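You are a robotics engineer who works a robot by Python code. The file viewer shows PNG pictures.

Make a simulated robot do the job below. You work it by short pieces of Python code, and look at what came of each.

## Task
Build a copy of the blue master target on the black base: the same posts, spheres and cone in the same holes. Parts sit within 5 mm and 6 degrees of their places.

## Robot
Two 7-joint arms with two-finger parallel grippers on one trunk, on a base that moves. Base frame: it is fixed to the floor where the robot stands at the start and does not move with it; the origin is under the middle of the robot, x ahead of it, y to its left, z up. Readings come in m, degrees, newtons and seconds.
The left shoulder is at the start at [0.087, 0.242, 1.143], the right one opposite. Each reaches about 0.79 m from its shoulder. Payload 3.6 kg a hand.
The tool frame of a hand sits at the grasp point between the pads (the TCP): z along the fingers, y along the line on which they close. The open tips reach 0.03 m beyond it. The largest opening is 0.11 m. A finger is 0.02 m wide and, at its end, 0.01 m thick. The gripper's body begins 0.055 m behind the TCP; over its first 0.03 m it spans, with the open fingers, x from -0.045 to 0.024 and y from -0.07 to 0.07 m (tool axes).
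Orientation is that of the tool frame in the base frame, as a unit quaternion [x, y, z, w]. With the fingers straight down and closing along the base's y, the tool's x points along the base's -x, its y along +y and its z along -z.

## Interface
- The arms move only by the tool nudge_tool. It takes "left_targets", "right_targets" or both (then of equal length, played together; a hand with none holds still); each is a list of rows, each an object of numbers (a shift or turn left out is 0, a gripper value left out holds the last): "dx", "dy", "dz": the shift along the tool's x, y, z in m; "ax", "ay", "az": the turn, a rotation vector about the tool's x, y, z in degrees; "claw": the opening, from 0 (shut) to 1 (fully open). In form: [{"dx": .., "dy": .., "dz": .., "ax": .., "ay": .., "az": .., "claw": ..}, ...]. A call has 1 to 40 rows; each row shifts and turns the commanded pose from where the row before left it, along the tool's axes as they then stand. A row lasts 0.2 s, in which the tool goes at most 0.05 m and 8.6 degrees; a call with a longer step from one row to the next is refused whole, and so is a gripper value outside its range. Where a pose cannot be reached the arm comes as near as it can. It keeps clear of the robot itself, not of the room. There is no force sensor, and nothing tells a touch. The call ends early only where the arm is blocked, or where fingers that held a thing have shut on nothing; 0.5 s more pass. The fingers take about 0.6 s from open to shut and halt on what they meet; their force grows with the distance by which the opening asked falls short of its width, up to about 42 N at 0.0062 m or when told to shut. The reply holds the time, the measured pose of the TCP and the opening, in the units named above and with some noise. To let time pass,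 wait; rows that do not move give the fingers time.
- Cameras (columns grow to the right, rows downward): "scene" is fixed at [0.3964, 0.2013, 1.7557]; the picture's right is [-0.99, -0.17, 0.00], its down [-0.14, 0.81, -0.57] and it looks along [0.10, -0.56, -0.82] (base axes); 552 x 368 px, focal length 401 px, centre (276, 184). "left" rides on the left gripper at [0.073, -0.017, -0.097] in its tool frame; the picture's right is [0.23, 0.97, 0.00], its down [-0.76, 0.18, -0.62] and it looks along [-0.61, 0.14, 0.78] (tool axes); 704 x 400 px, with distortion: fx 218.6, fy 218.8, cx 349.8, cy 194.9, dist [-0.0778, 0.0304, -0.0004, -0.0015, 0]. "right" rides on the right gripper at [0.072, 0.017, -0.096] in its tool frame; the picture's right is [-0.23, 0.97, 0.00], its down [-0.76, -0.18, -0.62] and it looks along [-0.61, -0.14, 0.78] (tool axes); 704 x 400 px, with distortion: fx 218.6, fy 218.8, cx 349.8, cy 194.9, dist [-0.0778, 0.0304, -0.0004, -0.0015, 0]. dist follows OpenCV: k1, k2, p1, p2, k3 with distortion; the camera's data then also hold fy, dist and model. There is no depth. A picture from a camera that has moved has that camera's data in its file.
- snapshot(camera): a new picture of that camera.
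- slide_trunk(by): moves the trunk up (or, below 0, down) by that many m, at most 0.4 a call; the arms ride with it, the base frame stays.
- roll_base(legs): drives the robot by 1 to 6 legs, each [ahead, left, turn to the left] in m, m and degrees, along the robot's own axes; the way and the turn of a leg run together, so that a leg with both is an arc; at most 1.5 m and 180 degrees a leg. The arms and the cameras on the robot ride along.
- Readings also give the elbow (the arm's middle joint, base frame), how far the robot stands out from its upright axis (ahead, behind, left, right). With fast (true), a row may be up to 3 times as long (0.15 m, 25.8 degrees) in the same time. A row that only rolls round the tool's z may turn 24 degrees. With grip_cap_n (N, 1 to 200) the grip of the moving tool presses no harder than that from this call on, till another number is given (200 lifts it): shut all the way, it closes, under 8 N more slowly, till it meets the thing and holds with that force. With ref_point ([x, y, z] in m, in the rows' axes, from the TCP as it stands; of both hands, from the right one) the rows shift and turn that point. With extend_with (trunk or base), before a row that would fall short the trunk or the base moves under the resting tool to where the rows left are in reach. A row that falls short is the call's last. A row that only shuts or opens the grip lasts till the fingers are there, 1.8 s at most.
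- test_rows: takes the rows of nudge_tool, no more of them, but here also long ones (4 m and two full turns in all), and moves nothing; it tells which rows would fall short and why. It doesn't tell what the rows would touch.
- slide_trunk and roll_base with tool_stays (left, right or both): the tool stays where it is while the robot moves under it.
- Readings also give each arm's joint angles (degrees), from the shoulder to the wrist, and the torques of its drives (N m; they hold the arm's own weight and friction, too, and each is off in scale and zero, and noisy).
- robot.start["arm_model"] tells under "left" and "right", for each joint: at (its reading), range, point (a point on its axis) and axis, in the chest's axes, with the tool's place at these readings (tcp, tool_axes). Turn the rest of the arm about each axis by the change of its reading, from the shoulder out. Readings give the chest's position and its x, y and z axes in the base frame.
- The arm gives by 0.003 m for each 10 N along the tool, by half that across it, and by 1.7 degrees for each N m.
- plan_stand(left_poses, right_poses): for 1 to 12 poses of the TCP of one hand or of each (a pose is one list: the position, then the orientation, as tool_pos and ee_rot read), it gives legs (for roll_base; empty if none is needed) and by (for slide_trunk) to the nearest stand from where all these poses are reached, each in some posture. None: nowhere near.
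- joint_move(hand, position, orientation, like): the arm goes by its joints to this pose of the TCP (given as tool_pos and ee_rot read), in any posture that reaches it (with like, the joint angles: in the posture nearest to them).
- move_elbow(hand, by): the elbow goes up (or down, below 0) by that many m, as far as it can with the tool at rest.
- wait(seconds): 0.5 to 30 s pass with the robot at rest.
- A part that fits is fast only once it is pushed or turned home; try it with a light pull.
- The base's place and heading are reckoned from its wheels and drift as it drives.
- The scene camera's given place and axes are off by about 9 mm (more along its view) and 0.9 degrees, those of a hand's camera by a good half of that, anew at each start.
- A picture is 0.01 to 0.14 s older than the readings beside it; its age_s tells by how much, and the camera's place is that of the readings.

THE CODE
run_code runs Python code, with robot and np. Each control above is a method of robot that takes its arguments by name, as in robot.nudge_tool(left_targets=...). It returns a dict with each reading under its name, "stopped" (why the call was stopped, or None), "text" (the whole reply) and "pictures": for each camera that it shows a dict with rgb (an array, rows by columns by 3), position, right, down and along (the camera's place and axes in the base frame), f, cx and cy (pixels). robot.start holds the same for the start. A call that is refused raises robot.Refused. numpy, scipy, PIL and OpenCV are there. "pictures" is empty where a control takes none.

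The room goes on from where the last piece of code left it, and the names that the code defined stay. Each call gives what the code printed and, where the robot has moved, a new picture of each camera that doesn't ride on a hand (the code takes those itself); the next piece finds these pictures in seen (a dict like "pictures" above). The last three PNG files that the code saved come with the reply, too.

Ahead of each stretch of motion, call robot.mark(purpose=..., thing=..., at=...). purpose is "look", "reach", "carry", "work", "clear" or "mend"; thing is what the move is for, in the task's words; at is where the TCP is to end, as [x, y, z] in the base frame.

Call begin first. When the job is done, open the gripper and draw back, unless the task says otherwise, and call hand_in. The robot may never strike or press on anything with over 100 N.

Request:
begin()

```text
The code runs in /workdir/runs/start0.
time: 0.0
left_tool_pos: [0.4122, -0.0096, 1.1686]
left_ee_rot: [0.0, 1.0, -0.001, 0.0]
left_finger_gap: 0.1099
left_joint angles: [139.0, 10.1, -95.7, 90.6, 163.9, -111.5, 115.3]
left_joint torques: [12.84, 2.28, 5.96, -4.25, -0.13, -0.04, 0.0]
left_elbow: [0.3336, 0.2683, 1.3317]
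right_tool_pos: [0.2001, -0.5798, 1.0841]
right_ee_rot: [0.0, 1.0, 0.0, 0.0]
right_finger_gap: 0.1104
right_joint angles: [112.2, 16.2, 69.7, 113.3, 28.5, 125.8, 2.6]
right_joint torques: [11.41, -2.21, -9.27, -2.05, 0.06, 0.05, -0.01]
right_elbow: [0.3716, -0.3543, 1.2131]
trunk travel left (down, up): [-0.26, 0.503]
robot x, y, heading: [0.0037, -0.0013, 0.0]
stands out: [0.469, 0.284, 0.326, 0.65]
chest position: [0.0683, -0.0012, 1.1464]
chest axes: [[0.9825, 0.0, -0.1864], [0.0, 1.0, 0.0002], [0.1864, -0.0002, 0.9825]]
at 0 s; pictures: scene
```

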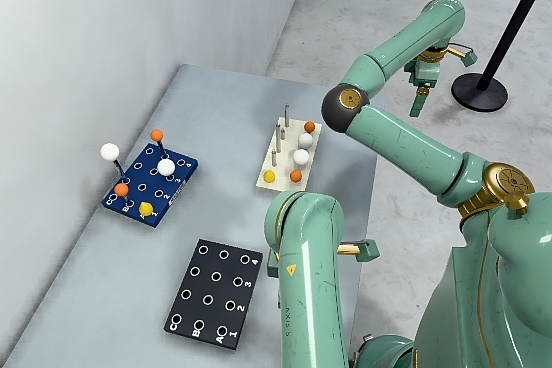

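```python
import cv2, json
from PIL import Image
print({k:(v if k not in('pictures','text') else None) for k,v in robot.start.items()})
def save(name,rgb,box=None,s=1):
    im=Image.fromarray(rgb)
    if box: im=im.crop(box)
    im=im.resize((int(im.width*s),int(im.height*s)),Image.BICUBIC); im.save(name)
sc=robot.snapshot(camera='scene'); print(sc.keys())
p=sc['pictures']['scene']; print({k:v for k,v in p.items() if k!='rgb'})
L0=robot.snapshot(camera='left')['pictures']['left']; R0=robot.snapshot(camera='right')['pictures']['right']
print({k:v for k,v in L0.items() if k!='rgb'})
print({k:v for k,v in R0.items() if k!='rgb'})
save('s.png',p['rgb'],(70,80,350,360),4);save('l.png',L0['rgb'],s=2);save('r.png',R0['rgb'],s=2)
```

```text
{'stopped': None, 'text': None, 'time': 0.0, 'left_tool_pos': [0.4122, -0.0096, 1.1686], 'left_ee_rot': [0.0, 1.0, -0.001, 0.0], 'left_finger_gap': 0.1099, 'left_joint angles': [139.0, 10.1, -95.7, 90.6, 163.9, -111.5, 115.3], 'left_joint torques': [12.84, 2.28, 5.96, -4.25, -0.13, -0.04, 0.0], 'left_elbow': [0.3336, 0.2683, 1.3317], 'right_tool_pos': [0.2001, -0.5798, 1.0841], 'right_ee_rot': [0.0, 1.0, 0.0, 0.0], 'right_finger_gap': 0.1104, 'right_joint angles': [112.2, 16.2, 69.7, 113.3, 28.5, 125.8, 2.6], 'right_joint torques': [11.41, -2.21, -9.27, -2.05, 0.06, 0.05, -0.01], 'right_elbow': [0.3716, -0.3543, 1.2131], 'trunk travel left (down, up)': [-0.26, 0.503], 'robot x, y, heading': [0.0037, -0.0013, 0.0], 'stands out': [0.469, 0.284, 0.326, 0.65], 'chest position': [0.0683, -0.0012, 1.1464], 'chest axes': [[0.9825, 0.0, -0.1864], [0.0, 1.0, 0.0002], [0.1864, -0.0002, 0.9825]], 'pictures': None, 'arm_model': {'left': {'at': [138.97, 10.12, -95.71, 90.56, 163.86, -111.48, 115.28], 'range': [[-66.0, 170.0], [-23.0, 147.0], [-147.0, 147.0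], [2.0, 144.0], [-164.0, 164.0], [-164.0, 164.0], [-172.0, 172.0]], 'point': [[0.0194, 0.1739, 0.0001], [0.0194, 0.2419, 0.0001], [0.0798, 0.2584, 0.0697], [0.2264, 0.2682, 0.2339], [0.2622, 0.1827, 0.2611], [0.2981, -0.0095, 0.2728], [0.3084, -0.0095, 0.2187]], 'axis': [[0.0, -1.0, 0.0002], [-0.7547, 0.0001, 0.656], [-0.6458, -0.1759, -0.743], [0.7395, 0.0977, -0.666], [-0.1835, 0.9812, -0.0597], [-0.8628, 0.3694, 0.3451], [-0.1867, 0.0, 0.9824]], 'slides': [False, False, False, False, False, False, False], 'tcp': [0.3336, -0.0095, 0.0861], 'tool_axes': [[-0.9824, -0.0004, -0.1867], [-0.0004, 1.0, -0.0001], [0.1867, 0.0, -0.9824]]}, 'right': {'at': [112.21, 16.2, 69.74, 113.27, 28.52, 125.79, 2.57], 'range': [[-66.0, 170.0], [-23.0, 147.0], [-147.0, 147.0], [2.0, 144.0], [-164.0, 164.0], [-164.0, 164.0], [-172.0, 172.0]], 'point': [[0.0193, -0.1735, 0.0002], [0.0193, -0.2415, 0.0002], [0.1025, -0.2676, 0.0343], [0.2858, -0.3548, 0.1201], [0.2413, -0.4388, 0.1379], [0.1054, -0.5792, 0.1497], [0.1156, -0.5792, 0.0956]], 'axis': [[0.0, -1.0, 0.0002], [0.3785, -0.0002, -0.9256], [0.8888, -0.2789, 0.3636], [0.2657, -0.3327, -0.9048], [-0.6941, -0.7174, 0.06], [0.1316, -0.865, -0.4842], [0.1864, 0.0001, -0.9825]], 'slides': [False, False, False, False, False, False, False], 'tcp': [0.1408, -0.5792, -0.037], 'tool_axes': [[-0.9825, -0.0002, -0.1864], [-0.0002, 1.0, 0.0], [0.1864, 0.0001, -0.9825]]}}}
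dict_keys(['stopped', 'text', 'taken', 'pictures'])
{'position': array([0.3964, 0.2013, 1.7557]), 'right': array([-0.9858, -0.1682,  0.    ]), 'down': array([-0.1379,  0.8082, -0.5725]), 'along': array([ 0.0963, -0.5643, -0.8199]), 'f': 400.7, 'cx': 276.0, 'cy': 184.0, 'age_s': 0.025}
{'position': array([ 0.3401, -0.0272,  1.266 ]), 'right': array([-2.278e-01,  9.738e-01, -6.000e-04]), 'down': array([0.7612, 0.1785, 0.6235]), 'along': array([ 0.6072,  0.1416, -0.7818]), 'f': 218.6, 'cx': 349.8, 'cy': 194.9, 'fy': 218.8, 'dist': array([-0.0778,  0.0304, -0.0004, -0.0015,  0.    ]), 'model': 'radial', 'age_s': 0.039}
{'position': array([ 0.1278, -0.5632,  1.1798]), 'right': array([2.260e-01, 9.741e-01, 2.000e-04]), 'down': array([ 0.7624, -0.177 ,  0.6225]), 'along': array([ 0.6064, -0.1405, -0.7826]), 'f': 218.6, 'cx': 349.8, 'cy': 194.9, 'fy': 218.8, 'dist': array([-0.0778,  0.0304, -0.0004, -0.0015,  0.    ]), 'model': 'radial', 'age_s': 0.023}
at 0 s; pictures: s.png, l.png, r.png
```

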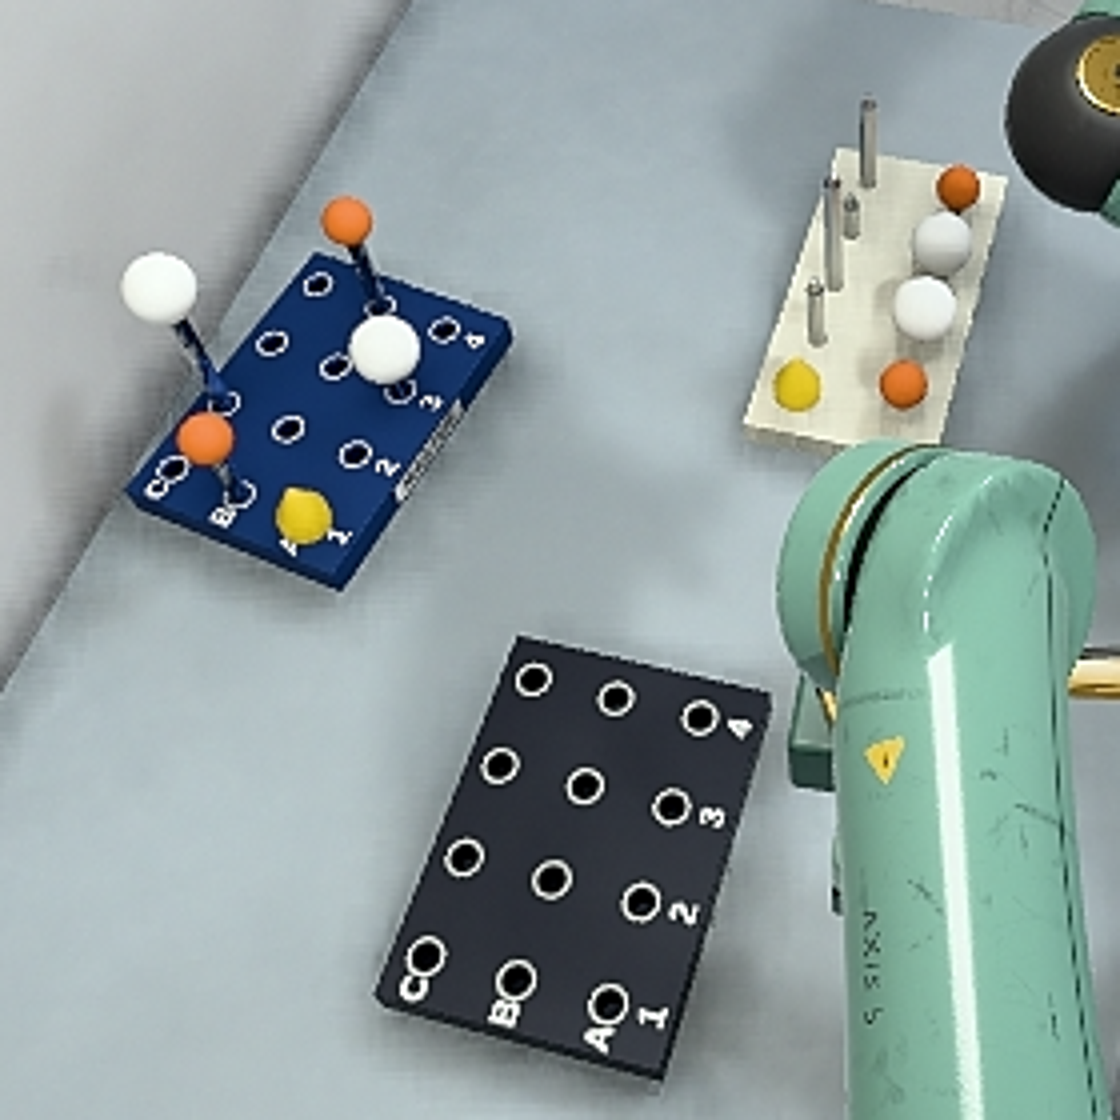

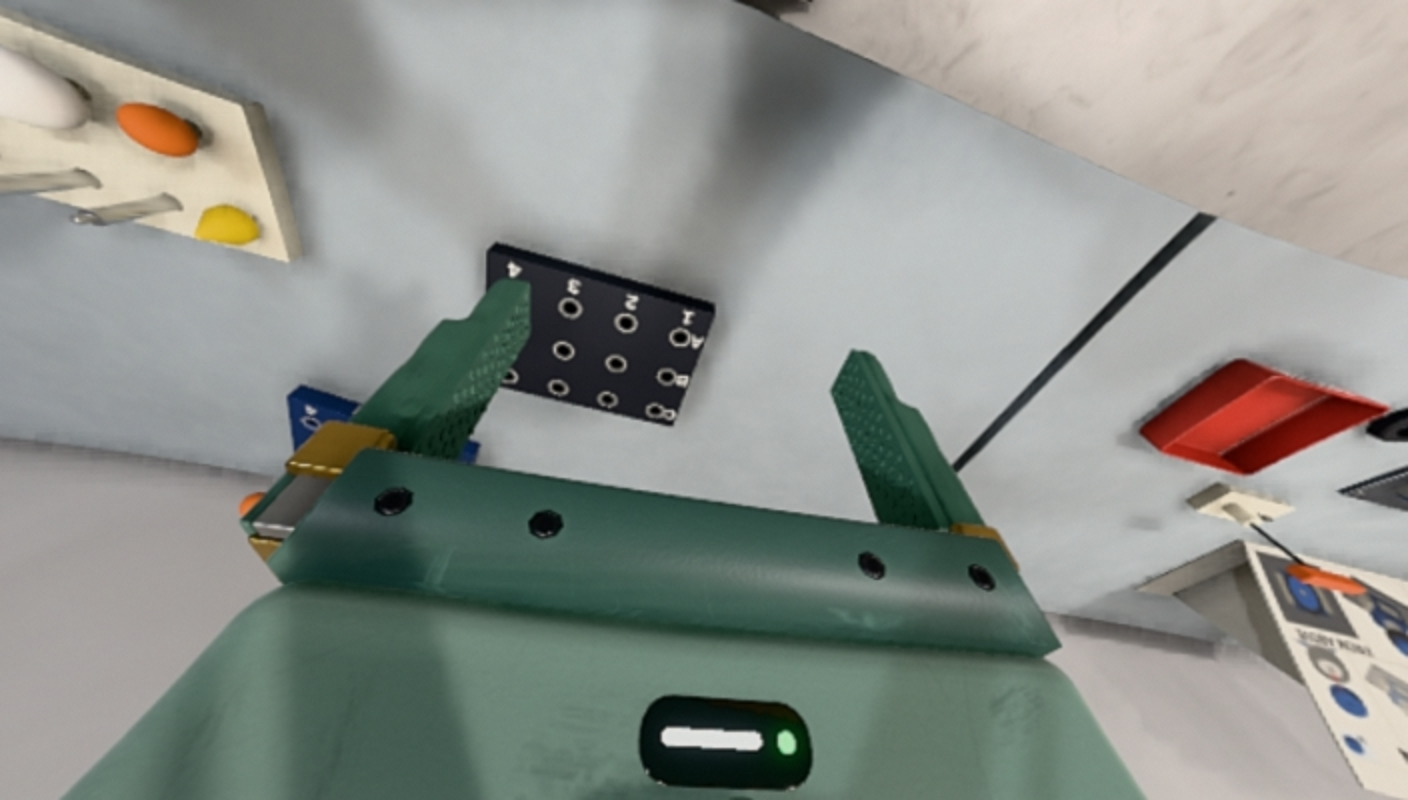

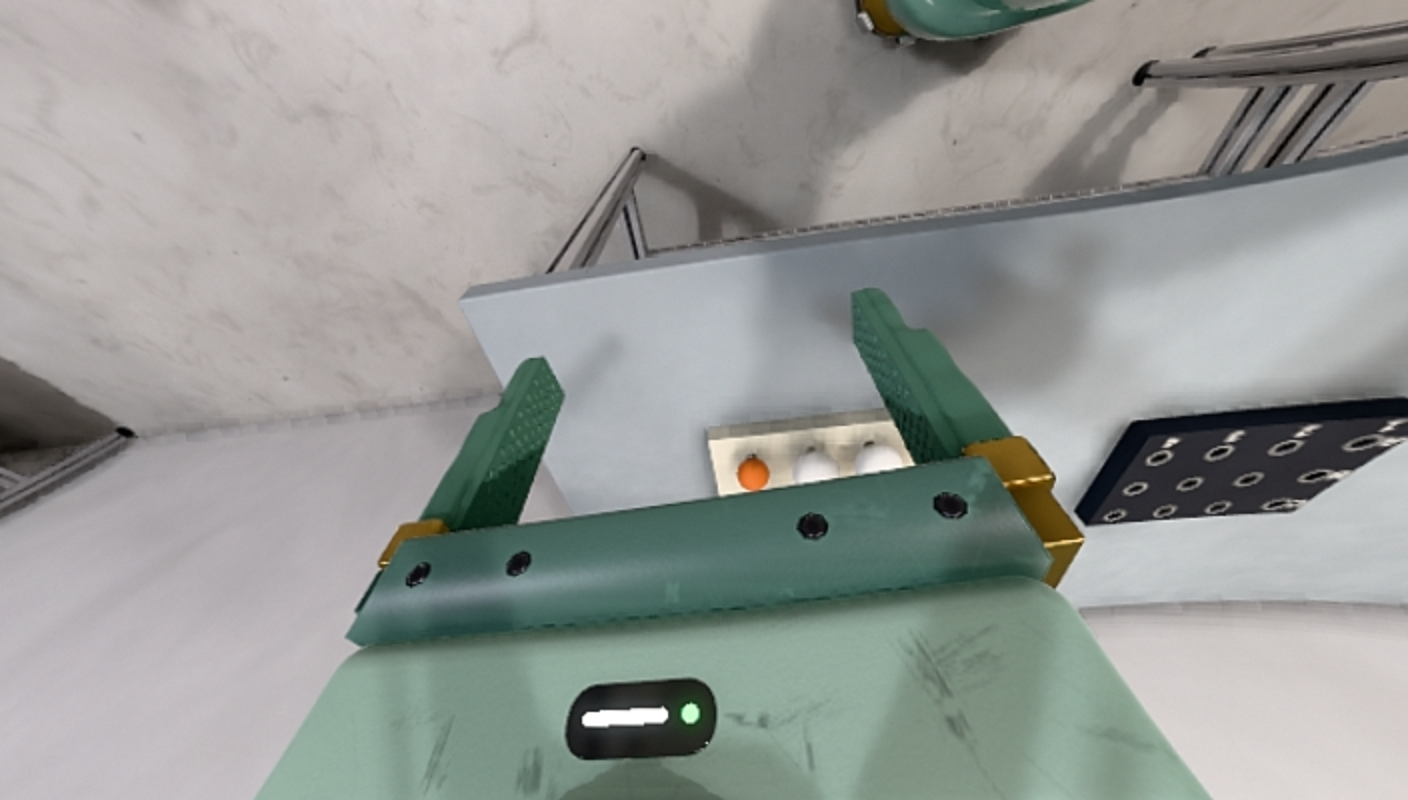

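```python
def snap(cam,n=6):
    ims=[];ps=[]
    for i in range(n):
        p=robot.snapshot(camera=cam)['pictures'][cam]; ims.append(p['rgb'].astype(np.float32)); ps.append(p)
    q=dict(ps[-1]); q['rgb']=np.clip(np.mean(ims,0)+.5,0,255).astype(np.uint8); q['fl']=np.mean(ims,0)
    for k in('position','right','down','along'): q[k]=np.mean([p[k] for p in ps],0)
    q['cam']=cam
    return q
S0=snap('scene',12);L0=snap('left',8);R0=snap('right',8)
def zoom(name,pic,box,s,grid=10,marks=None):
    rgb=pic['rgb'] if isinstance(pic,dict) else pic
    x0,y0,x1,y1=box
    im=cv2.resize(rgb[y0:y1,x0:x1],None,fx=s,fy=s,interpolation=cv2.INTER_CUBIC)
    im=np.ascontiguousarray(im)
    if grid:
        for x in range((x0+grid-1)//grid*grid,x1,grid):
            X=int((x-x0+.5)*s); cv2.line(im,(X,0),(X,8),(255,0,0),1); cv2.putText(im,str(x),(X-12,20),0,.4,(255,0,0),1)
        for y in range((y0+grid-1)//grid*grid,y1,grid):
            Y=int((y-y0+.5)*s); cv2.line(im,(0,Y),(8,Y),(255,0,0),1); cv2.putText(im,str(y),(10,Y+4),0,.4,(255,0,0),1)
    if marks is not None:
        for m in marks:
            X=int(round((m[0]-x0+.5)*s-.5));Y=int(round((m[1]-y0+.5)*s-.5)); cv2.drawMarker(im,(X,Y),(255,0,255),cv2.MARKER_CROSS,7,1)
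    Image.fromarray(im).save(name)
zoom('a.png',S0,(90,120,210,235),10)
zoom('b.png',S0,(245,95,335,200),11)
zoom('c.png',L0,(0,0,170,150),8)
```

```text
at 0 s; pictures: a.png, b.png, c.png
```

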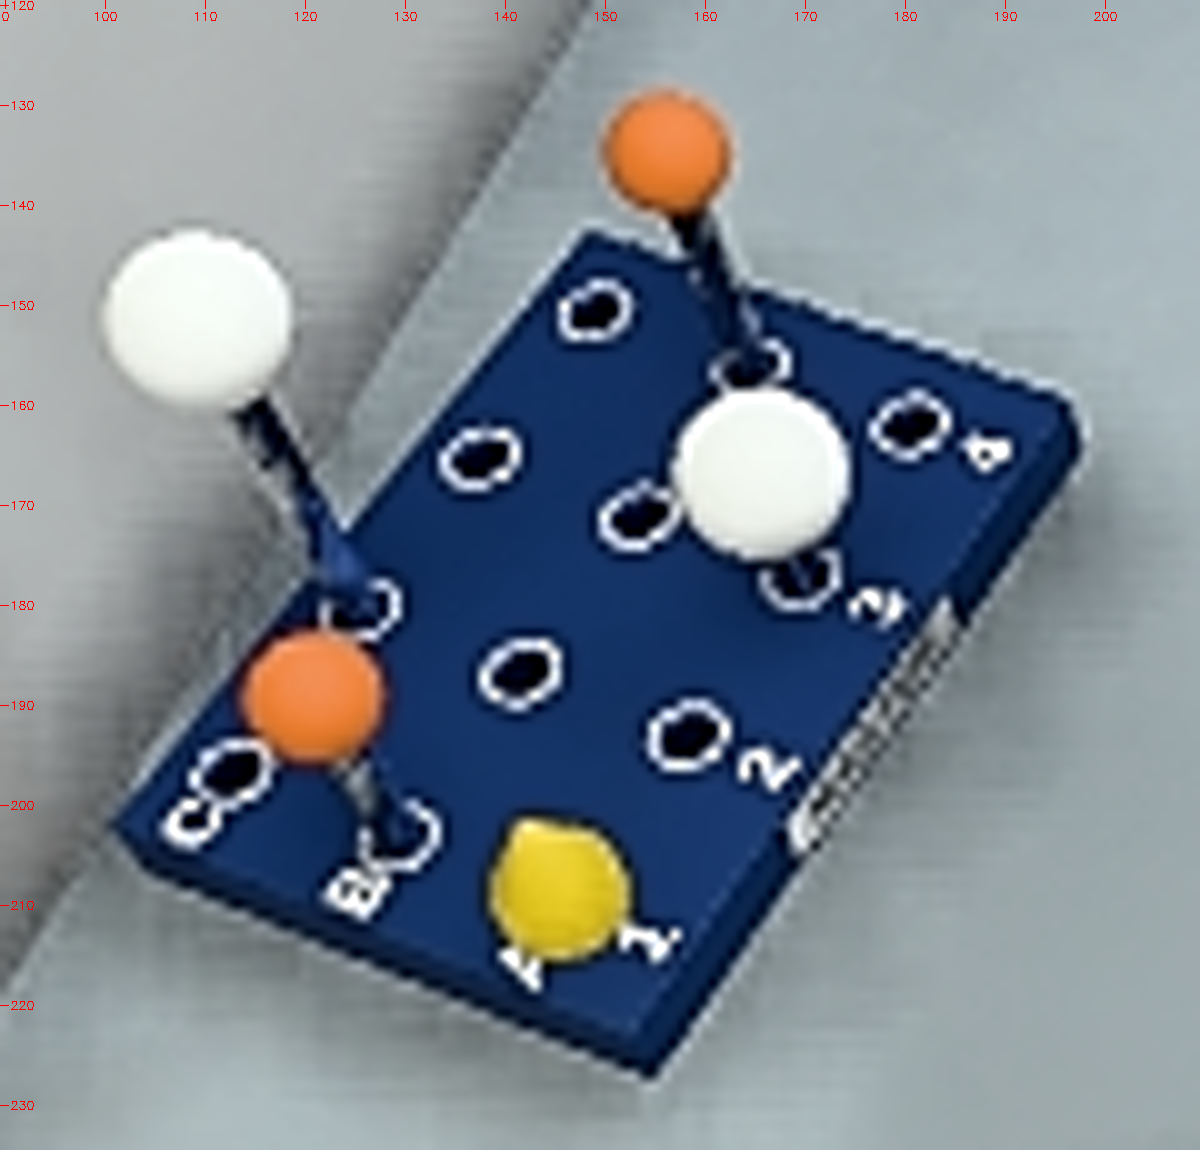

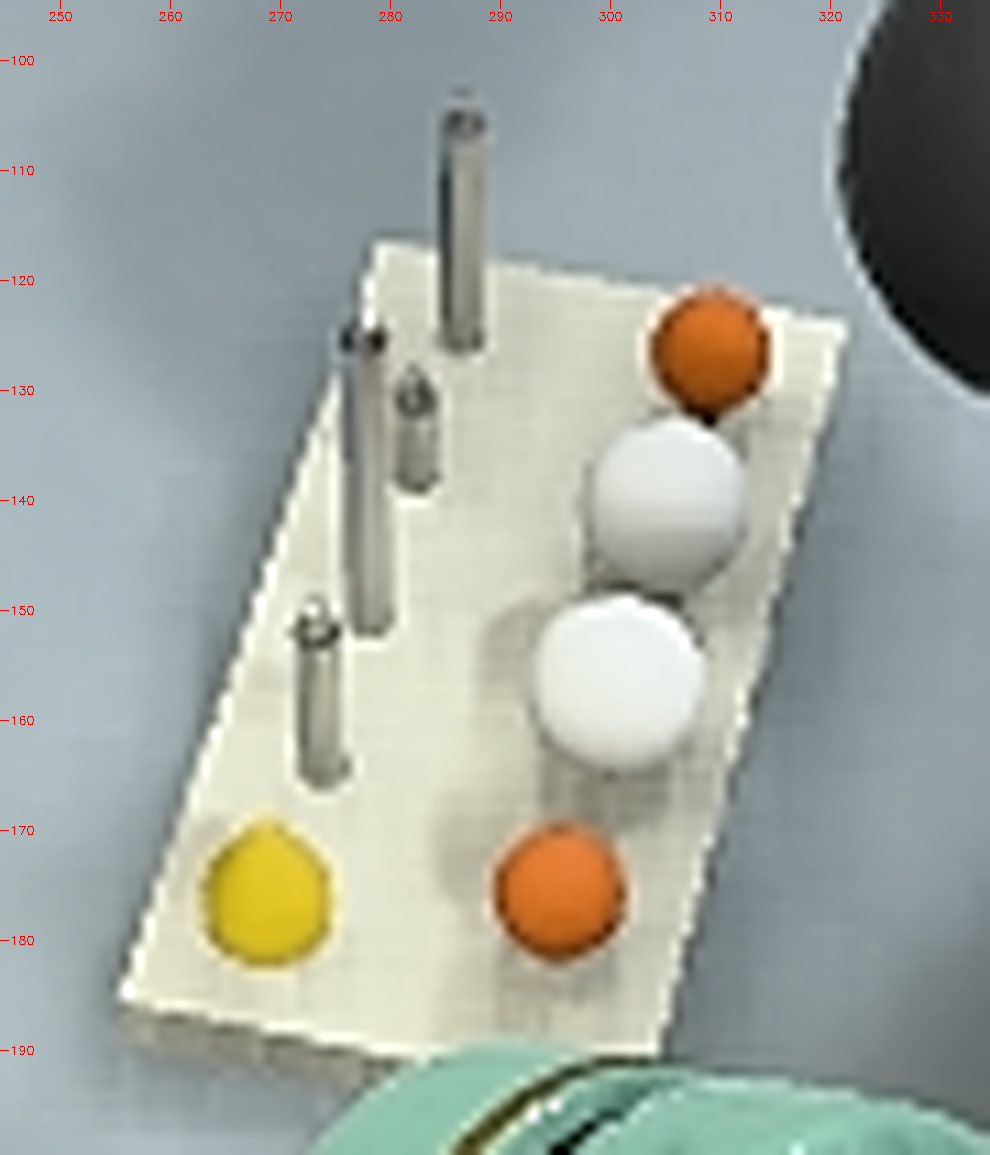

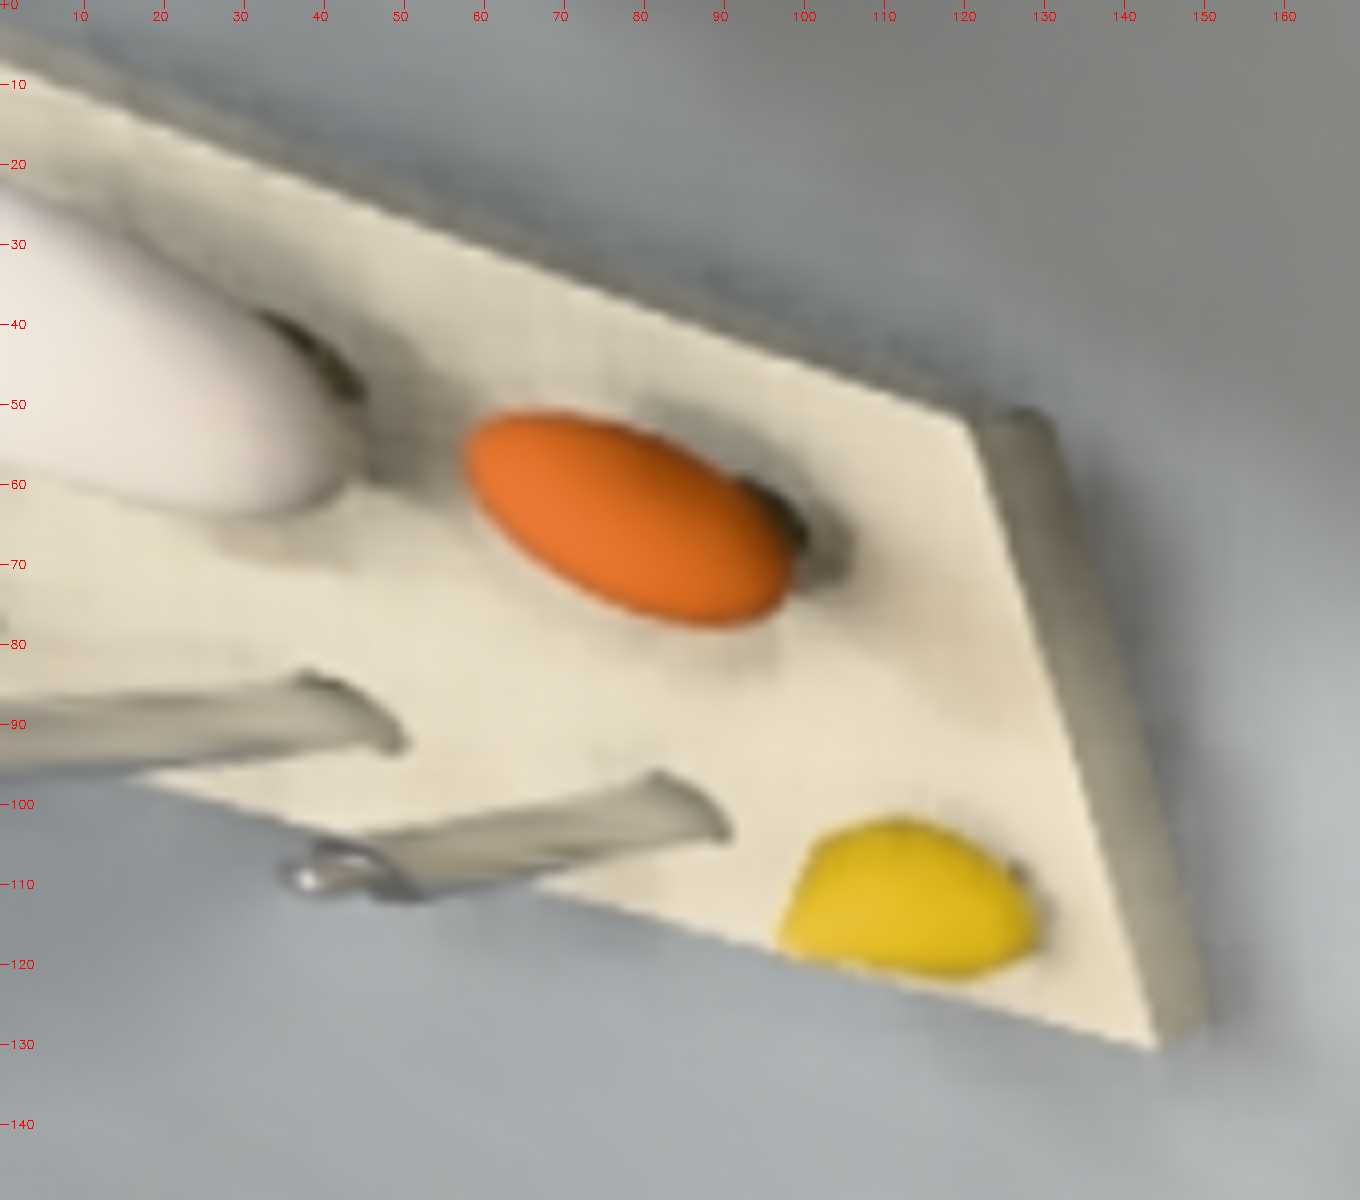

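```python
zoom('a.png',S0,(158,232,272,356),9)
zoom('b.png',L0,(235,112,365,220),9)
im=L0['rgb'][170:400,560:704]; im=cv2.resize(im,None,fx=5,fy=5,interpolation=cv2.INTER_CUBIC)[::-1,::-1]
im2=cv2.resize(R0['rgb'][185:275,530:704],None,fx=5,fy=5,interpolation=cv2.INTER_CUBIC)
im3=cv2.resize(R0['rgb'][190:260,345:465],None,fx=7,fy=7,interpolation=cv2.INTER_CUBIC)
c=np.zeros((1150,1600,3),np.uint8); c[:,:720]=im; c[:450,725:725+870]=im2; c[500:990,725:725+840]=im3
Image.fromarray(c).save('c.png')
```

```text
at 0 s; pictures: a.png, b.png, c.png
```

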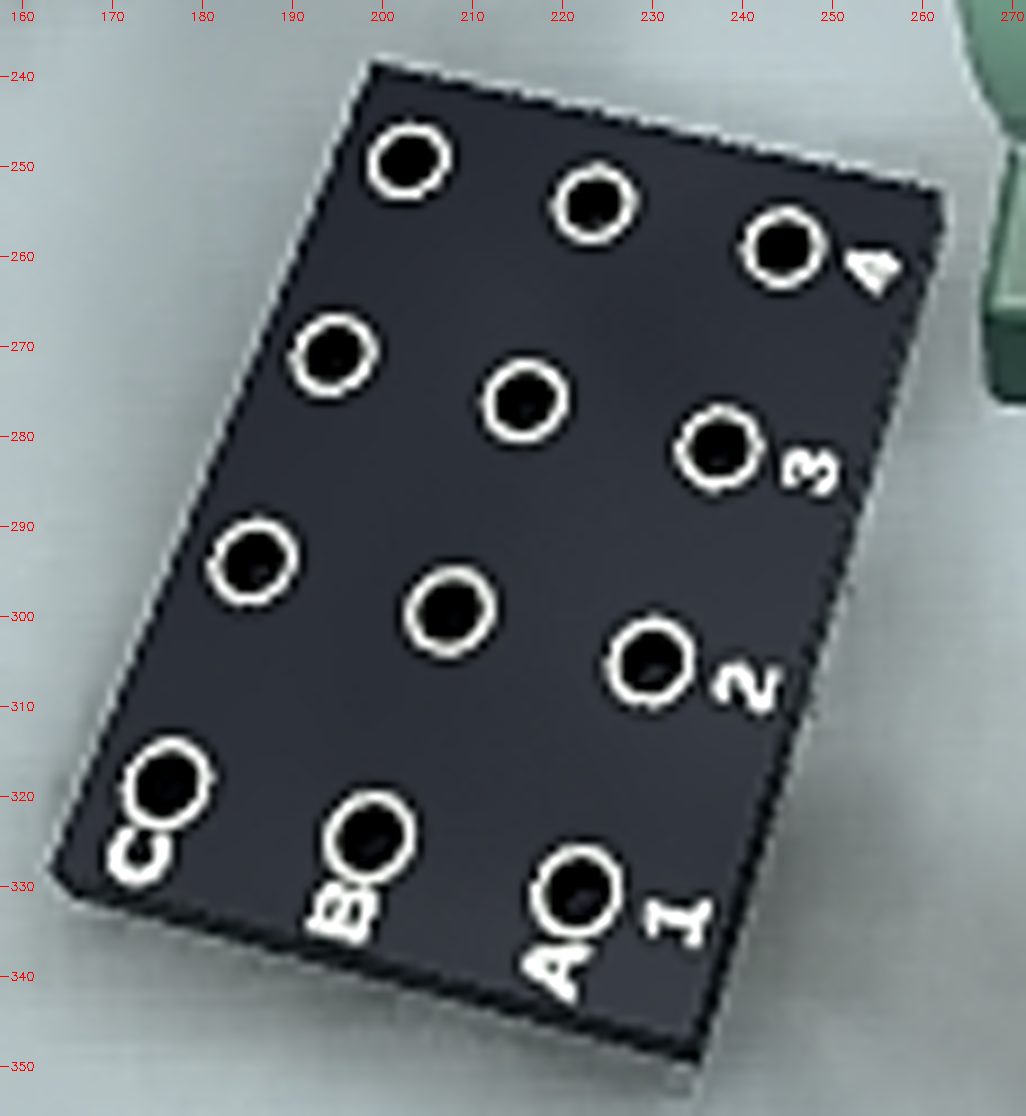

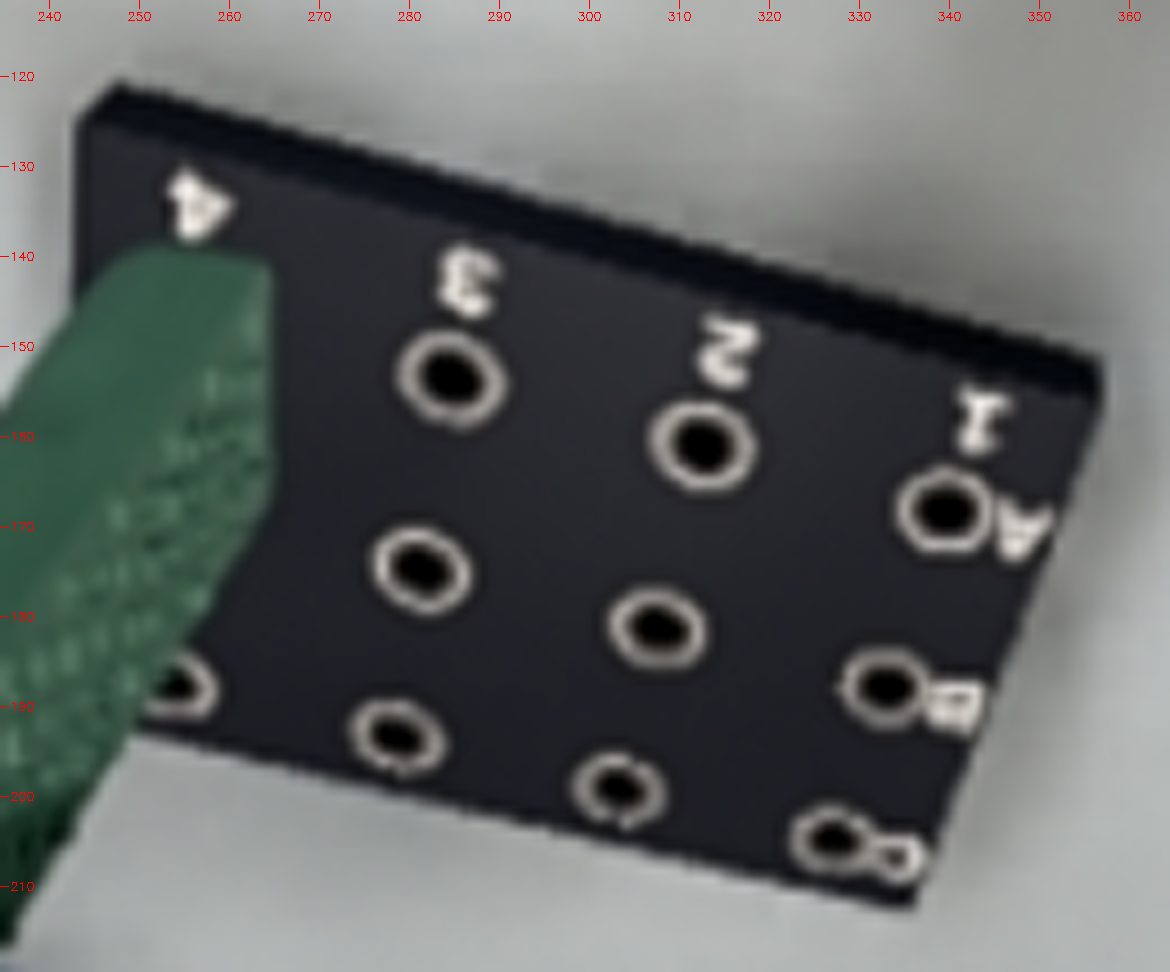

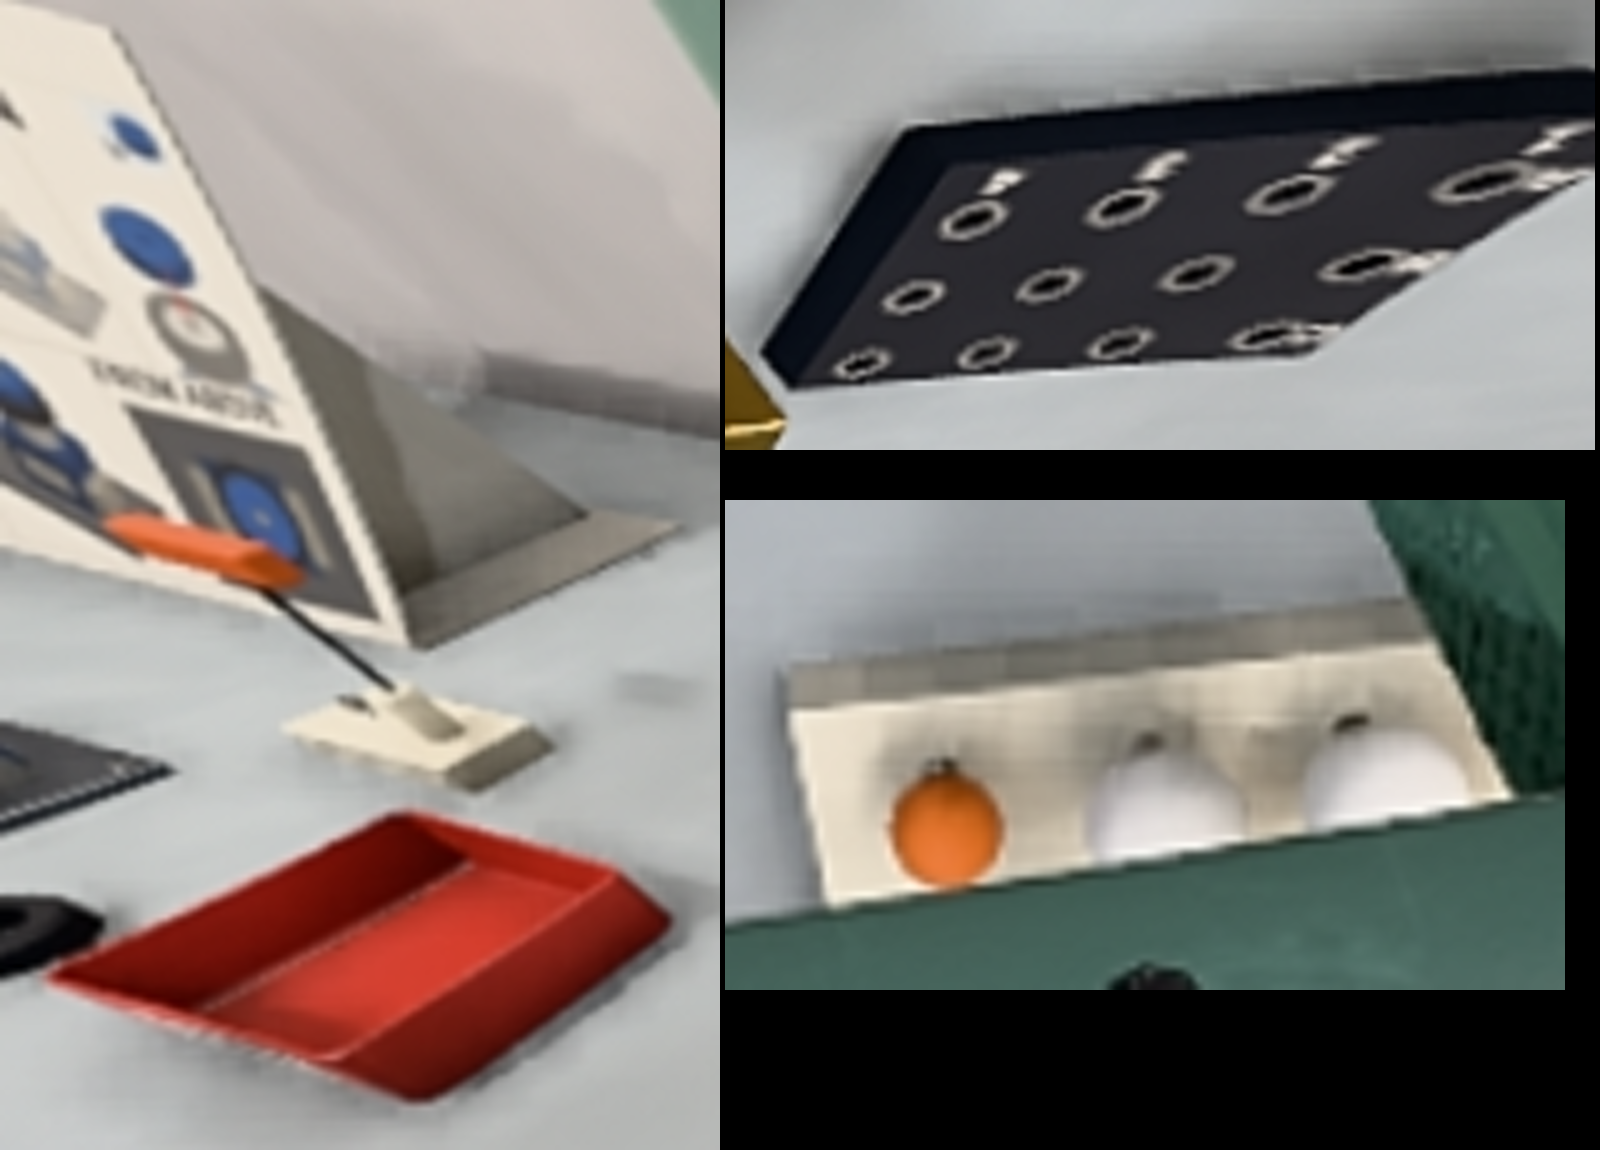

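```python
from scipy.spatial.transform import Rotation as Rot
from scipy.optimize import least_squares
from scipy import ndimage as ndi
CORR={'scene':np.zeros(6),'left':np.zeros(6),'right':np.zeros(6)}
def campose(p,c=None):
    c=CORR[p['cam']] if c is None else c
    R=np.stack([p['right'],p['down'],p['along']],1)
    u,_,vt=np.linalg.svd(R);R=u@vt
    return p['position']+R@c[:3], R@Rot.from_rotvec(c[3:]).as_matrix()
def proj(p,X,c=None):
    o,R=campose(p,c); Y=(np.asarray(X)-o)@R
    x=Y[...,0]/Y[...,2];y=Y[...,1]/Y[...,2]
    if 'dist' in p:
        k1,k2,p1,p2,k3=p['dist'];r2=x*x+y*y;f=1+k1*r2+k2*r2*r2+k3*r2**3
        x,y=x*f+2*p1*x*y+p2*(r2+2*x*x), y*f+p1*(r2+2*y*y)+2*p2*x*y
    return np.stack([p['f']*x+p['cx'],p.get('fy',p['f'])*y+p['cy']],-1)
def ray(p,uv,c=None):
    uv=np.asarray(uv,float)
    xd=(uv[...,0]-p['cx'])/p['f'];yd=(uv[...,1]-p['cy'])/p.get('fy',p['f']);x,y=xd.copy(),yd.copy()
    if 'dist' in p:
        k1,k2,p1,p2,k3=p['dist']
        for i in range(60):
            r2=x*x+y*y;f=1+k1*r2+k2*r2*r2
            xn=(xd-2*p1*x*y-p2*(r2+2*x*x))/f;yn=(yd-p1*(r2+2*y*y)-2*p2*x*y)/f
            x=.5*x+.5*xn;y=.5*y+.5*yn
    o,R=campose(p,c);d=np.stack([x,y,np.ones_like(x)],-1)@R.T
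    return o,d/np.linalg.norm(d,axis=-1,keepdims=True)
def onz(p,uv,z):
    o,d=ray(p,uv); return o+d*((z-o[2])/d[...,2])[...,None]
def tri(obs):
    A=np.zeros((3,3));b=np.zeros(3)
    for p,uv in obs:
        o,d=ray(p,uv);M=np.eye(3)-np.outer(d,d);A+=M;b+=M@o
    X=np.linalg.solve(A,b); return X,[np.round(proj(p,X)-uv,2) for p,uv in obs]
def z2(box,s,X,Y): return (box[0]+X/s-.5, box[1]+Y/s-.5)
bs=(158,232)
hS={k:z2(bs,9,*v) for k,v in dict(C4=(409,161),B4=(594,204),A4=(783,247),C3=(333,354),B3=(525,401),A3=(719,448),C2=(253,561),B2=(450,611),A2=(651,662),C1=(168,783),B1=(370,836),A1=(577,891)).items()}
hL={k:z2((235,112),9,*v) for k,v in dict(A3=(452,379),A2=(703,446),A1=(945,511),B3=(422,570),B2=(657,629),B1=(887,687),C3=(398,736),C2=(619,790),C1=(834,839)).items()}
hR={k:z2((530,185),5,v[0]-725,v[1]) for k,v in dict(A4=(974,219),A3=(1122,207),A2=(1291,195),B4=(914,297),B3=(1050,285),B2=(1196,274),C4=(862,364),C3=(988,354),C2=(1120,344)).items()}
for k in hL:
    print(k,tri([(S0,hS[k]),(L0,hL[k])]+([(R0,hR[k])] if k in hR else [])))
```

```text
A3 (array([ 0.55062011, -0.11228599,  0.89046559]), [array([-5.53,  0.81]), array([-4.02, -5.87]), array([ 5.2, -0.2])])
A2 (array([ 0.55431817, -0.05738318,  0.89154832]), [array([-5.5 ,  0.51]), array([-3.37, -5.61]), array([ 6.85, -0.09])])
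A1 (array([0.54117882, 0.00310661, 0.93476535]), [array([-0.47, -1.13]), array([ 1.17, -0.64])])
B3 (array([ 0.60066343, -0.11620662,  0.8911428 ]), [array([-5.14,  0.72]), array([-3.69, -5.31]), array([4.58, 0.16])])
B2 (array([ 0.60475498, -0.06164599,  0.8913492 ]), [array([-5.12,  0.45]), array([-3.17, -5.1 ]), array([5.78, 0.27])])
B1 (array([ 5.89674063e-01, -6.86130543e-04,  9.31270006e-01]), [array([-0.19, -0.6 ]), array([ 0.58, -0.28])])
C3 (array([ 0.65090824, -0.12011539,  0.89156616]), [array([-4.75,  0.74]), array([-3.55, -4.63]), array([4.08, 0.25])])
C2 (array([ 0.65494865, -0.06556756,  0.89182292]), [array([-4.81,  0.44]), array([-3.09, -4.6 ]), array([5.07, 0.4 ])])
C1 (array([ 0.63873297, -0.00483351,  0.92704923]), [array([-0.06, -0.27]), array([ 0.25, -0.11])])
at 0 s; pictures: none, as the robot has not moved
```

```python
def hole(k,g):
    i='ABC'.index(k[0])-1; j=2.5-int(k[1])
    c,s=np.cos(g[3]),np.sin(g[3]);a=i*g[4];b=j*g[5]
    return np.array([g[0]+c*a-s*b,g[1]+s*a+c*b,g[2]])
zb=lambda X,Y:z2((245,95),11,X,Y); zc=lambda X,Y:z2((0,0),8,X,Y); zr=lambda X,Y:z2((345,190),7,X-725,Y-500)
pts={'o1':[(S0,zb(560,891)),(L0,(79.3,64.8))],
     'o2':[(S0,zb(711,351)),(R0,zr(947,829))],
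     'tc1':[(S0,zb(118,998)),(L0,zc(1158,1050))],
     'tc2':[(S0,zb(849,321)),(R0,zr(789,711))],
     'p2top':[(S0,zb(317,628)),(L0,zc(372,872))],
     }
PRI={'scene':np.r_[.005,.005,.008,[np.radians(.55)]*3],'left':np.r_[.003,.003,.004,[np.radians(.3)]*3],'right':np.r_[.003,.003,.004,[np.radians(.3)]*3]}
names=list(pts)
def res(v):
    C={'scene':v[:6],'left':v[6:12],'right':v[12:18]};g=v[18:24];r=[]
    for c in C:r+=list(C[c]/PRI[c])
    for p,h in((S0,hS),(L0,hL),(R0,hR)):
        for k in h:r+=list((proj(p,hole(k,g),C[p['cam']])-h[k])/.25)
    for i,n in enumerate(names):
        for p,uv in pts[n]:r+=list((proj(p,v[24+3*i:27+3*i],C[p['cam']])-uv)/.5)
    return np.array(r)
v0=np.r_[np.zeros(18),.6,-.09,.89,0,.05,.055,np.concatenate([tri(pts[n])[0] for n in names])]
s=least_squares(res,v0,x_scale=.01);v=s.x;sd=np.sqrt(np.diag(np.linalg.inv(s.jac.T@s.jac)))
np.set_printoptions(precision=4,suppress=True,linewidth=160)
print(s.cost,v[:18].reshape(3,6),v[18:24],sd[18:24]);print(names,v[24:].reshape(-1,3),sd[24:].reshape(-1,3));print(np.round(s.fun,1))
CORR={'scene':v[:6],'left':v[6:12],'right':v[12:18]};G=v[18:24].copy()
```

```text
7.827076771121447 [[-0.0066  0.0014 -0.0012 -0.007  -0.0171  0.0073]
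 [-0.0007 -0.0026 -0.001   0.0031  0.0007 -0.0012]
 [ 0.0003  0.0007 -0.0021 -0.0001 -0.0022 -0.0009]] [ 0.6161 -0.0833  0.8818 -0.0764  0.0519  0.056 ] [0.0041 0.0028 0.0039 0.0038 0.0004 0.0004]
['o1', 'o2', 'tc1', 'tc2', 'p2top'] [[ 0.4735 -0.4103  0.8973]
 [ 0.4598 -0.5875  0.8985]
 [ 0.5766 -0.3774  0.875 ]
 [ 0.4261 -0.6251  0.876 ]
 [ 0.5405 -0.4555  0.9285]] [[0.0039 0.0056 0.007 ]
 [0.0042 0.0033 0.0044]
 [0.0047 0.0046 0.0065]
 [0.0043 0.0036 0.0048]
 [0.0043 0.0052 0.0059]]
[-1.3  0.3 -0.2 -0.7 -1.8  0.8 -0.2 -0.9 -0.2  0.6  0.1 -0.2  0.1  0.2 -0.5 -0.  -0.4 -0.2  0.1 -0.1  0.2 -0.1 -0.   0.2  0.4  0.2 -0.1 -0.2 -0.1 -0.2  0.2
  0.2  0.   0.  -0.3 -0.2 -0.3  0.   0.   0.2 -0.1 -0.1 -0.5 -0.1 -0.2 -0.  -0.1  0.1  0.2 -0.2  0.6 -0.1 -0.5 -0.3  0.1  0.3  0.4 -0.3  0.1  0.6  0.1  0.8
  1.  -0.3 -0.7 -0.7  0.2 -0.  -0.4  0.1  0.8  0.3  0.2  0.3 -1.  -0.3 -0.1 -0.   0.2 -0.1  0.   0.   0.   0.1 -0.   0.1 -0.   0.  -0.  -0.  -0.  -0.1  0.
 -0.1 -0.2  0.2 -0.1 -0.1]
at 0 s; pictures: none, as the robot has not moved
```

```python
za=lambda X,Y:z2((90,120),10,X,Y)
hM={k:za(*v) for k,v in dict(C4=(595,311),A4=(910,425),C3=(481,458),B3=(638,517),B2=(520,673),A2=(689,736),C1=(233,772),A3=(800,578)).items()}
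s=least_squares(lambda g:np.concatenate([proj(S0,hole(k,np.r_[g,G[4:]]))-hM[k] for k in hM]),[.8,-.3,.88,0]);GM=np.r_[s.x,G[4:]];print(GM,s.fun)
def height(p,xy,uv):
    s=least_squares(lambda z:proj(p,np.r_[xy[:2],z])-uv,[.95]);return s.x[0],s.fun
for k,uv,w in(('C2',za(198,318),180),('A3',za(762,473),174),('B4',za(667,151),124),('B1',za(313,697),137),('A1',za(558,895),138),('A1',za(525,828),0)):
    z,f=height(S0,hole(k,GM),uv);X=np.r_[hole(k,GM)[:2],z];o,R=campose(S0)
    print(k,round(z-GM[2],4),f,'dia',w/10/400.7*((X-o)@R[:,2]))
for n,b,t in(('p3',(463,340),(464,122)),('p1',(416,478),(415,398)),('p4',(369,620),(363,339)),('p2',(323,770),(317,628)),('cone',(267,905),(267,830))):
    B=onz(S0,zb(*b),.876);z,f=height(S0,B,zb(*t));print(n,B,z-.876,f)
for uv,z in((zb(711,351),.898),(zb(666,500),.904),(zb(620,680),.904),(zb(560,891),.898)):print(onz(S0,uv,z))
for k in('A1','B1','C2','A3','B4'):print(k,hole(k,G))
print('table',height(L0,onz(L0,z2((235,112),9,76,122),G[2]),z2((235,112),9,119,82)), height(L0,onz(L0,zc(1158,1050),.876),zc(1215,1022)))
for uv in[(181,64),(383,90),(360,280),(10,355)]:print(onz(S0,uv,.86))
```

```text
[ 0.8654 -0.3466  0.8824 -0.2396  0.0519  0.056 ] [-0.0111  0.1128 -0.0223 -0.011  -0.0499 -0.043   0.0979 -0.0547  0.1348  0.0054 -0.2473  0.0807 -0.0105  0.0398  0.1123 -0.1302]
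C2 0.1231 [-0.3883  0.2217] dia 0.04376541877024834
A3 0.0459 [-0.2721  0.111 ] dia 0.04523132137256664
B4 0.0904 [-0.2081  0.0825] dia 0.032374243750420806
B1 0.0653 [-0.1191  0.0723] dia 0.03352966730434936
A1 0.0057 [ 0.1083 -0.0602] dia 0.03503548878468063
A1 0.037 [-0.217   0.1207] dia 0.0
p3 [ 0.5277 -0.602   0.876 ] 0.08064931277983134 [0.0129 0.0001]
p1 [ 0.5322 -0.5517  0.876 ] 0.03111789837389367 [ 0.0339 -0.0003]
p4 [ 0.5363 -0.5024  0.876 ] 0.10504271308094915 [-0.0165  0.0004]
p2 [ 0.5395 -0.4529  0.876 ] 0.056237811278147976 [ 0.0654 -0.0024]
cone [ 0.5458 -0.4097  0.876 ] 0.030817938260256583 [-0.386   0.0219]
[ 0.4599 -0.5881  0.898 ]
[ 0.4643 -0.5303  0.904 ]
[ 0.4678 -0.4709  0.904 ]
[ 0.4736 -0.4096  0.898 ]
A1 [0.5708 0.0044 0.8818]
B1 [0.6225 0.0004 0.8818]
C2 [ 0.67   -0.0593  0.8818]
A3 [ 0.5623 -0.1072  0.8818]
B4 [ 0.6097 -0.167   0.8818]
table (np.float64(0.8586257980437075), array([-0.0381, -0.0404])) (np.float64(0.8574547081299362), array([-0.0561, -0.1095]))
[ 0.9336 -0.8419  0.86  ]
[ 0.2481 -0.8164  0.86  ]
[ 0.2856 -0.165   0.86  ]
[1.0064 0.1238 0.86  ]
at 0 s; pictures: none, as the robot has not moved
```

```python
def Rdown(psi): return Rot.from_euler('z',psi,degrees=True)*Rot.from_quat([0,1,0,0])
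for psi in(0,-40):
    q=list(Rdown(psi).as_quat())
    P=[[.67,-.059,.98],[.67,-.059,1.08],[.6225,0,.93],[.6225,0,1.06],[.571,.004,.91],[.528,-.602,.96],[.528,-.602,1.06],[.46,-.588,.91],[.4736,-.41,.91]]
    r=robot.plan_stand(right_poses=[p+q for p in P]);print(psi,r['text'])
for uv in[(570,37),(600,27),(320,77),(450,20),(432,5),(500,18),(545,0)]:print(uv,onz(R0,uv,0.0),onz(R0,uv,0.15))
for uv in[(230,149),(400,121),(700,78)]:print('edge',onz(R0,uv,.858))
for uv in[(400,15),(600,106),(700,137)]:print('edgeL',onz(L0,uv,.858))
zoom('a.png',S0,(300,0,552,368),3,50);zoom('b.png',R0,(380,0,704,140),4,20)
```

```text
0 legs: [[0.225, 0.0, 0.0]]
by: 0.1
-40 legs: [[0.15, 0.0, 0.0], [0.0, 0.0, 15.0]]
by: 0.1
(570, 37) [0.3805 0.3998 0.    ] [0.3483 0.2776 0.15  ]
(600, 27) [0.3763 0.5044 0.    ] [0.3447 0.369  0.15  ]
(320, 77) [ 0.2899 -0.7528  0.    ] [ 0.2692 -0.7287  0.15  ]
(450, 20) [ 0.196  -0.1329  0.    ] [ 0.1872 -0.1874  0.15  ]
(432, 5) [ 0.1282 -0.2093  0.    ] [ 0.1281 -0.2542  0.15  ]
(500, 18) [0.2361 0.0799 0.    ] [ 0.2222 -0.0017  0.15  ]
(545, 0) [0.2204 0.2469 0.    ] [0.2086 0.1441 0.15  ]
edge [ 0.2389 -0.7929  0.858 ]
edge [ 0.2565 -0.5158  0.858 ]
edge [ 0.2912 -0.1287  0.858 ]
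edgeL [0.3051 0.04   0.858 ]
edgeL [0.3388 0.4521 0.858 ]
edgeL [0.3534 0.6818 0.858 ]
at 0 s; pictures: scene, a.png, b.png
```

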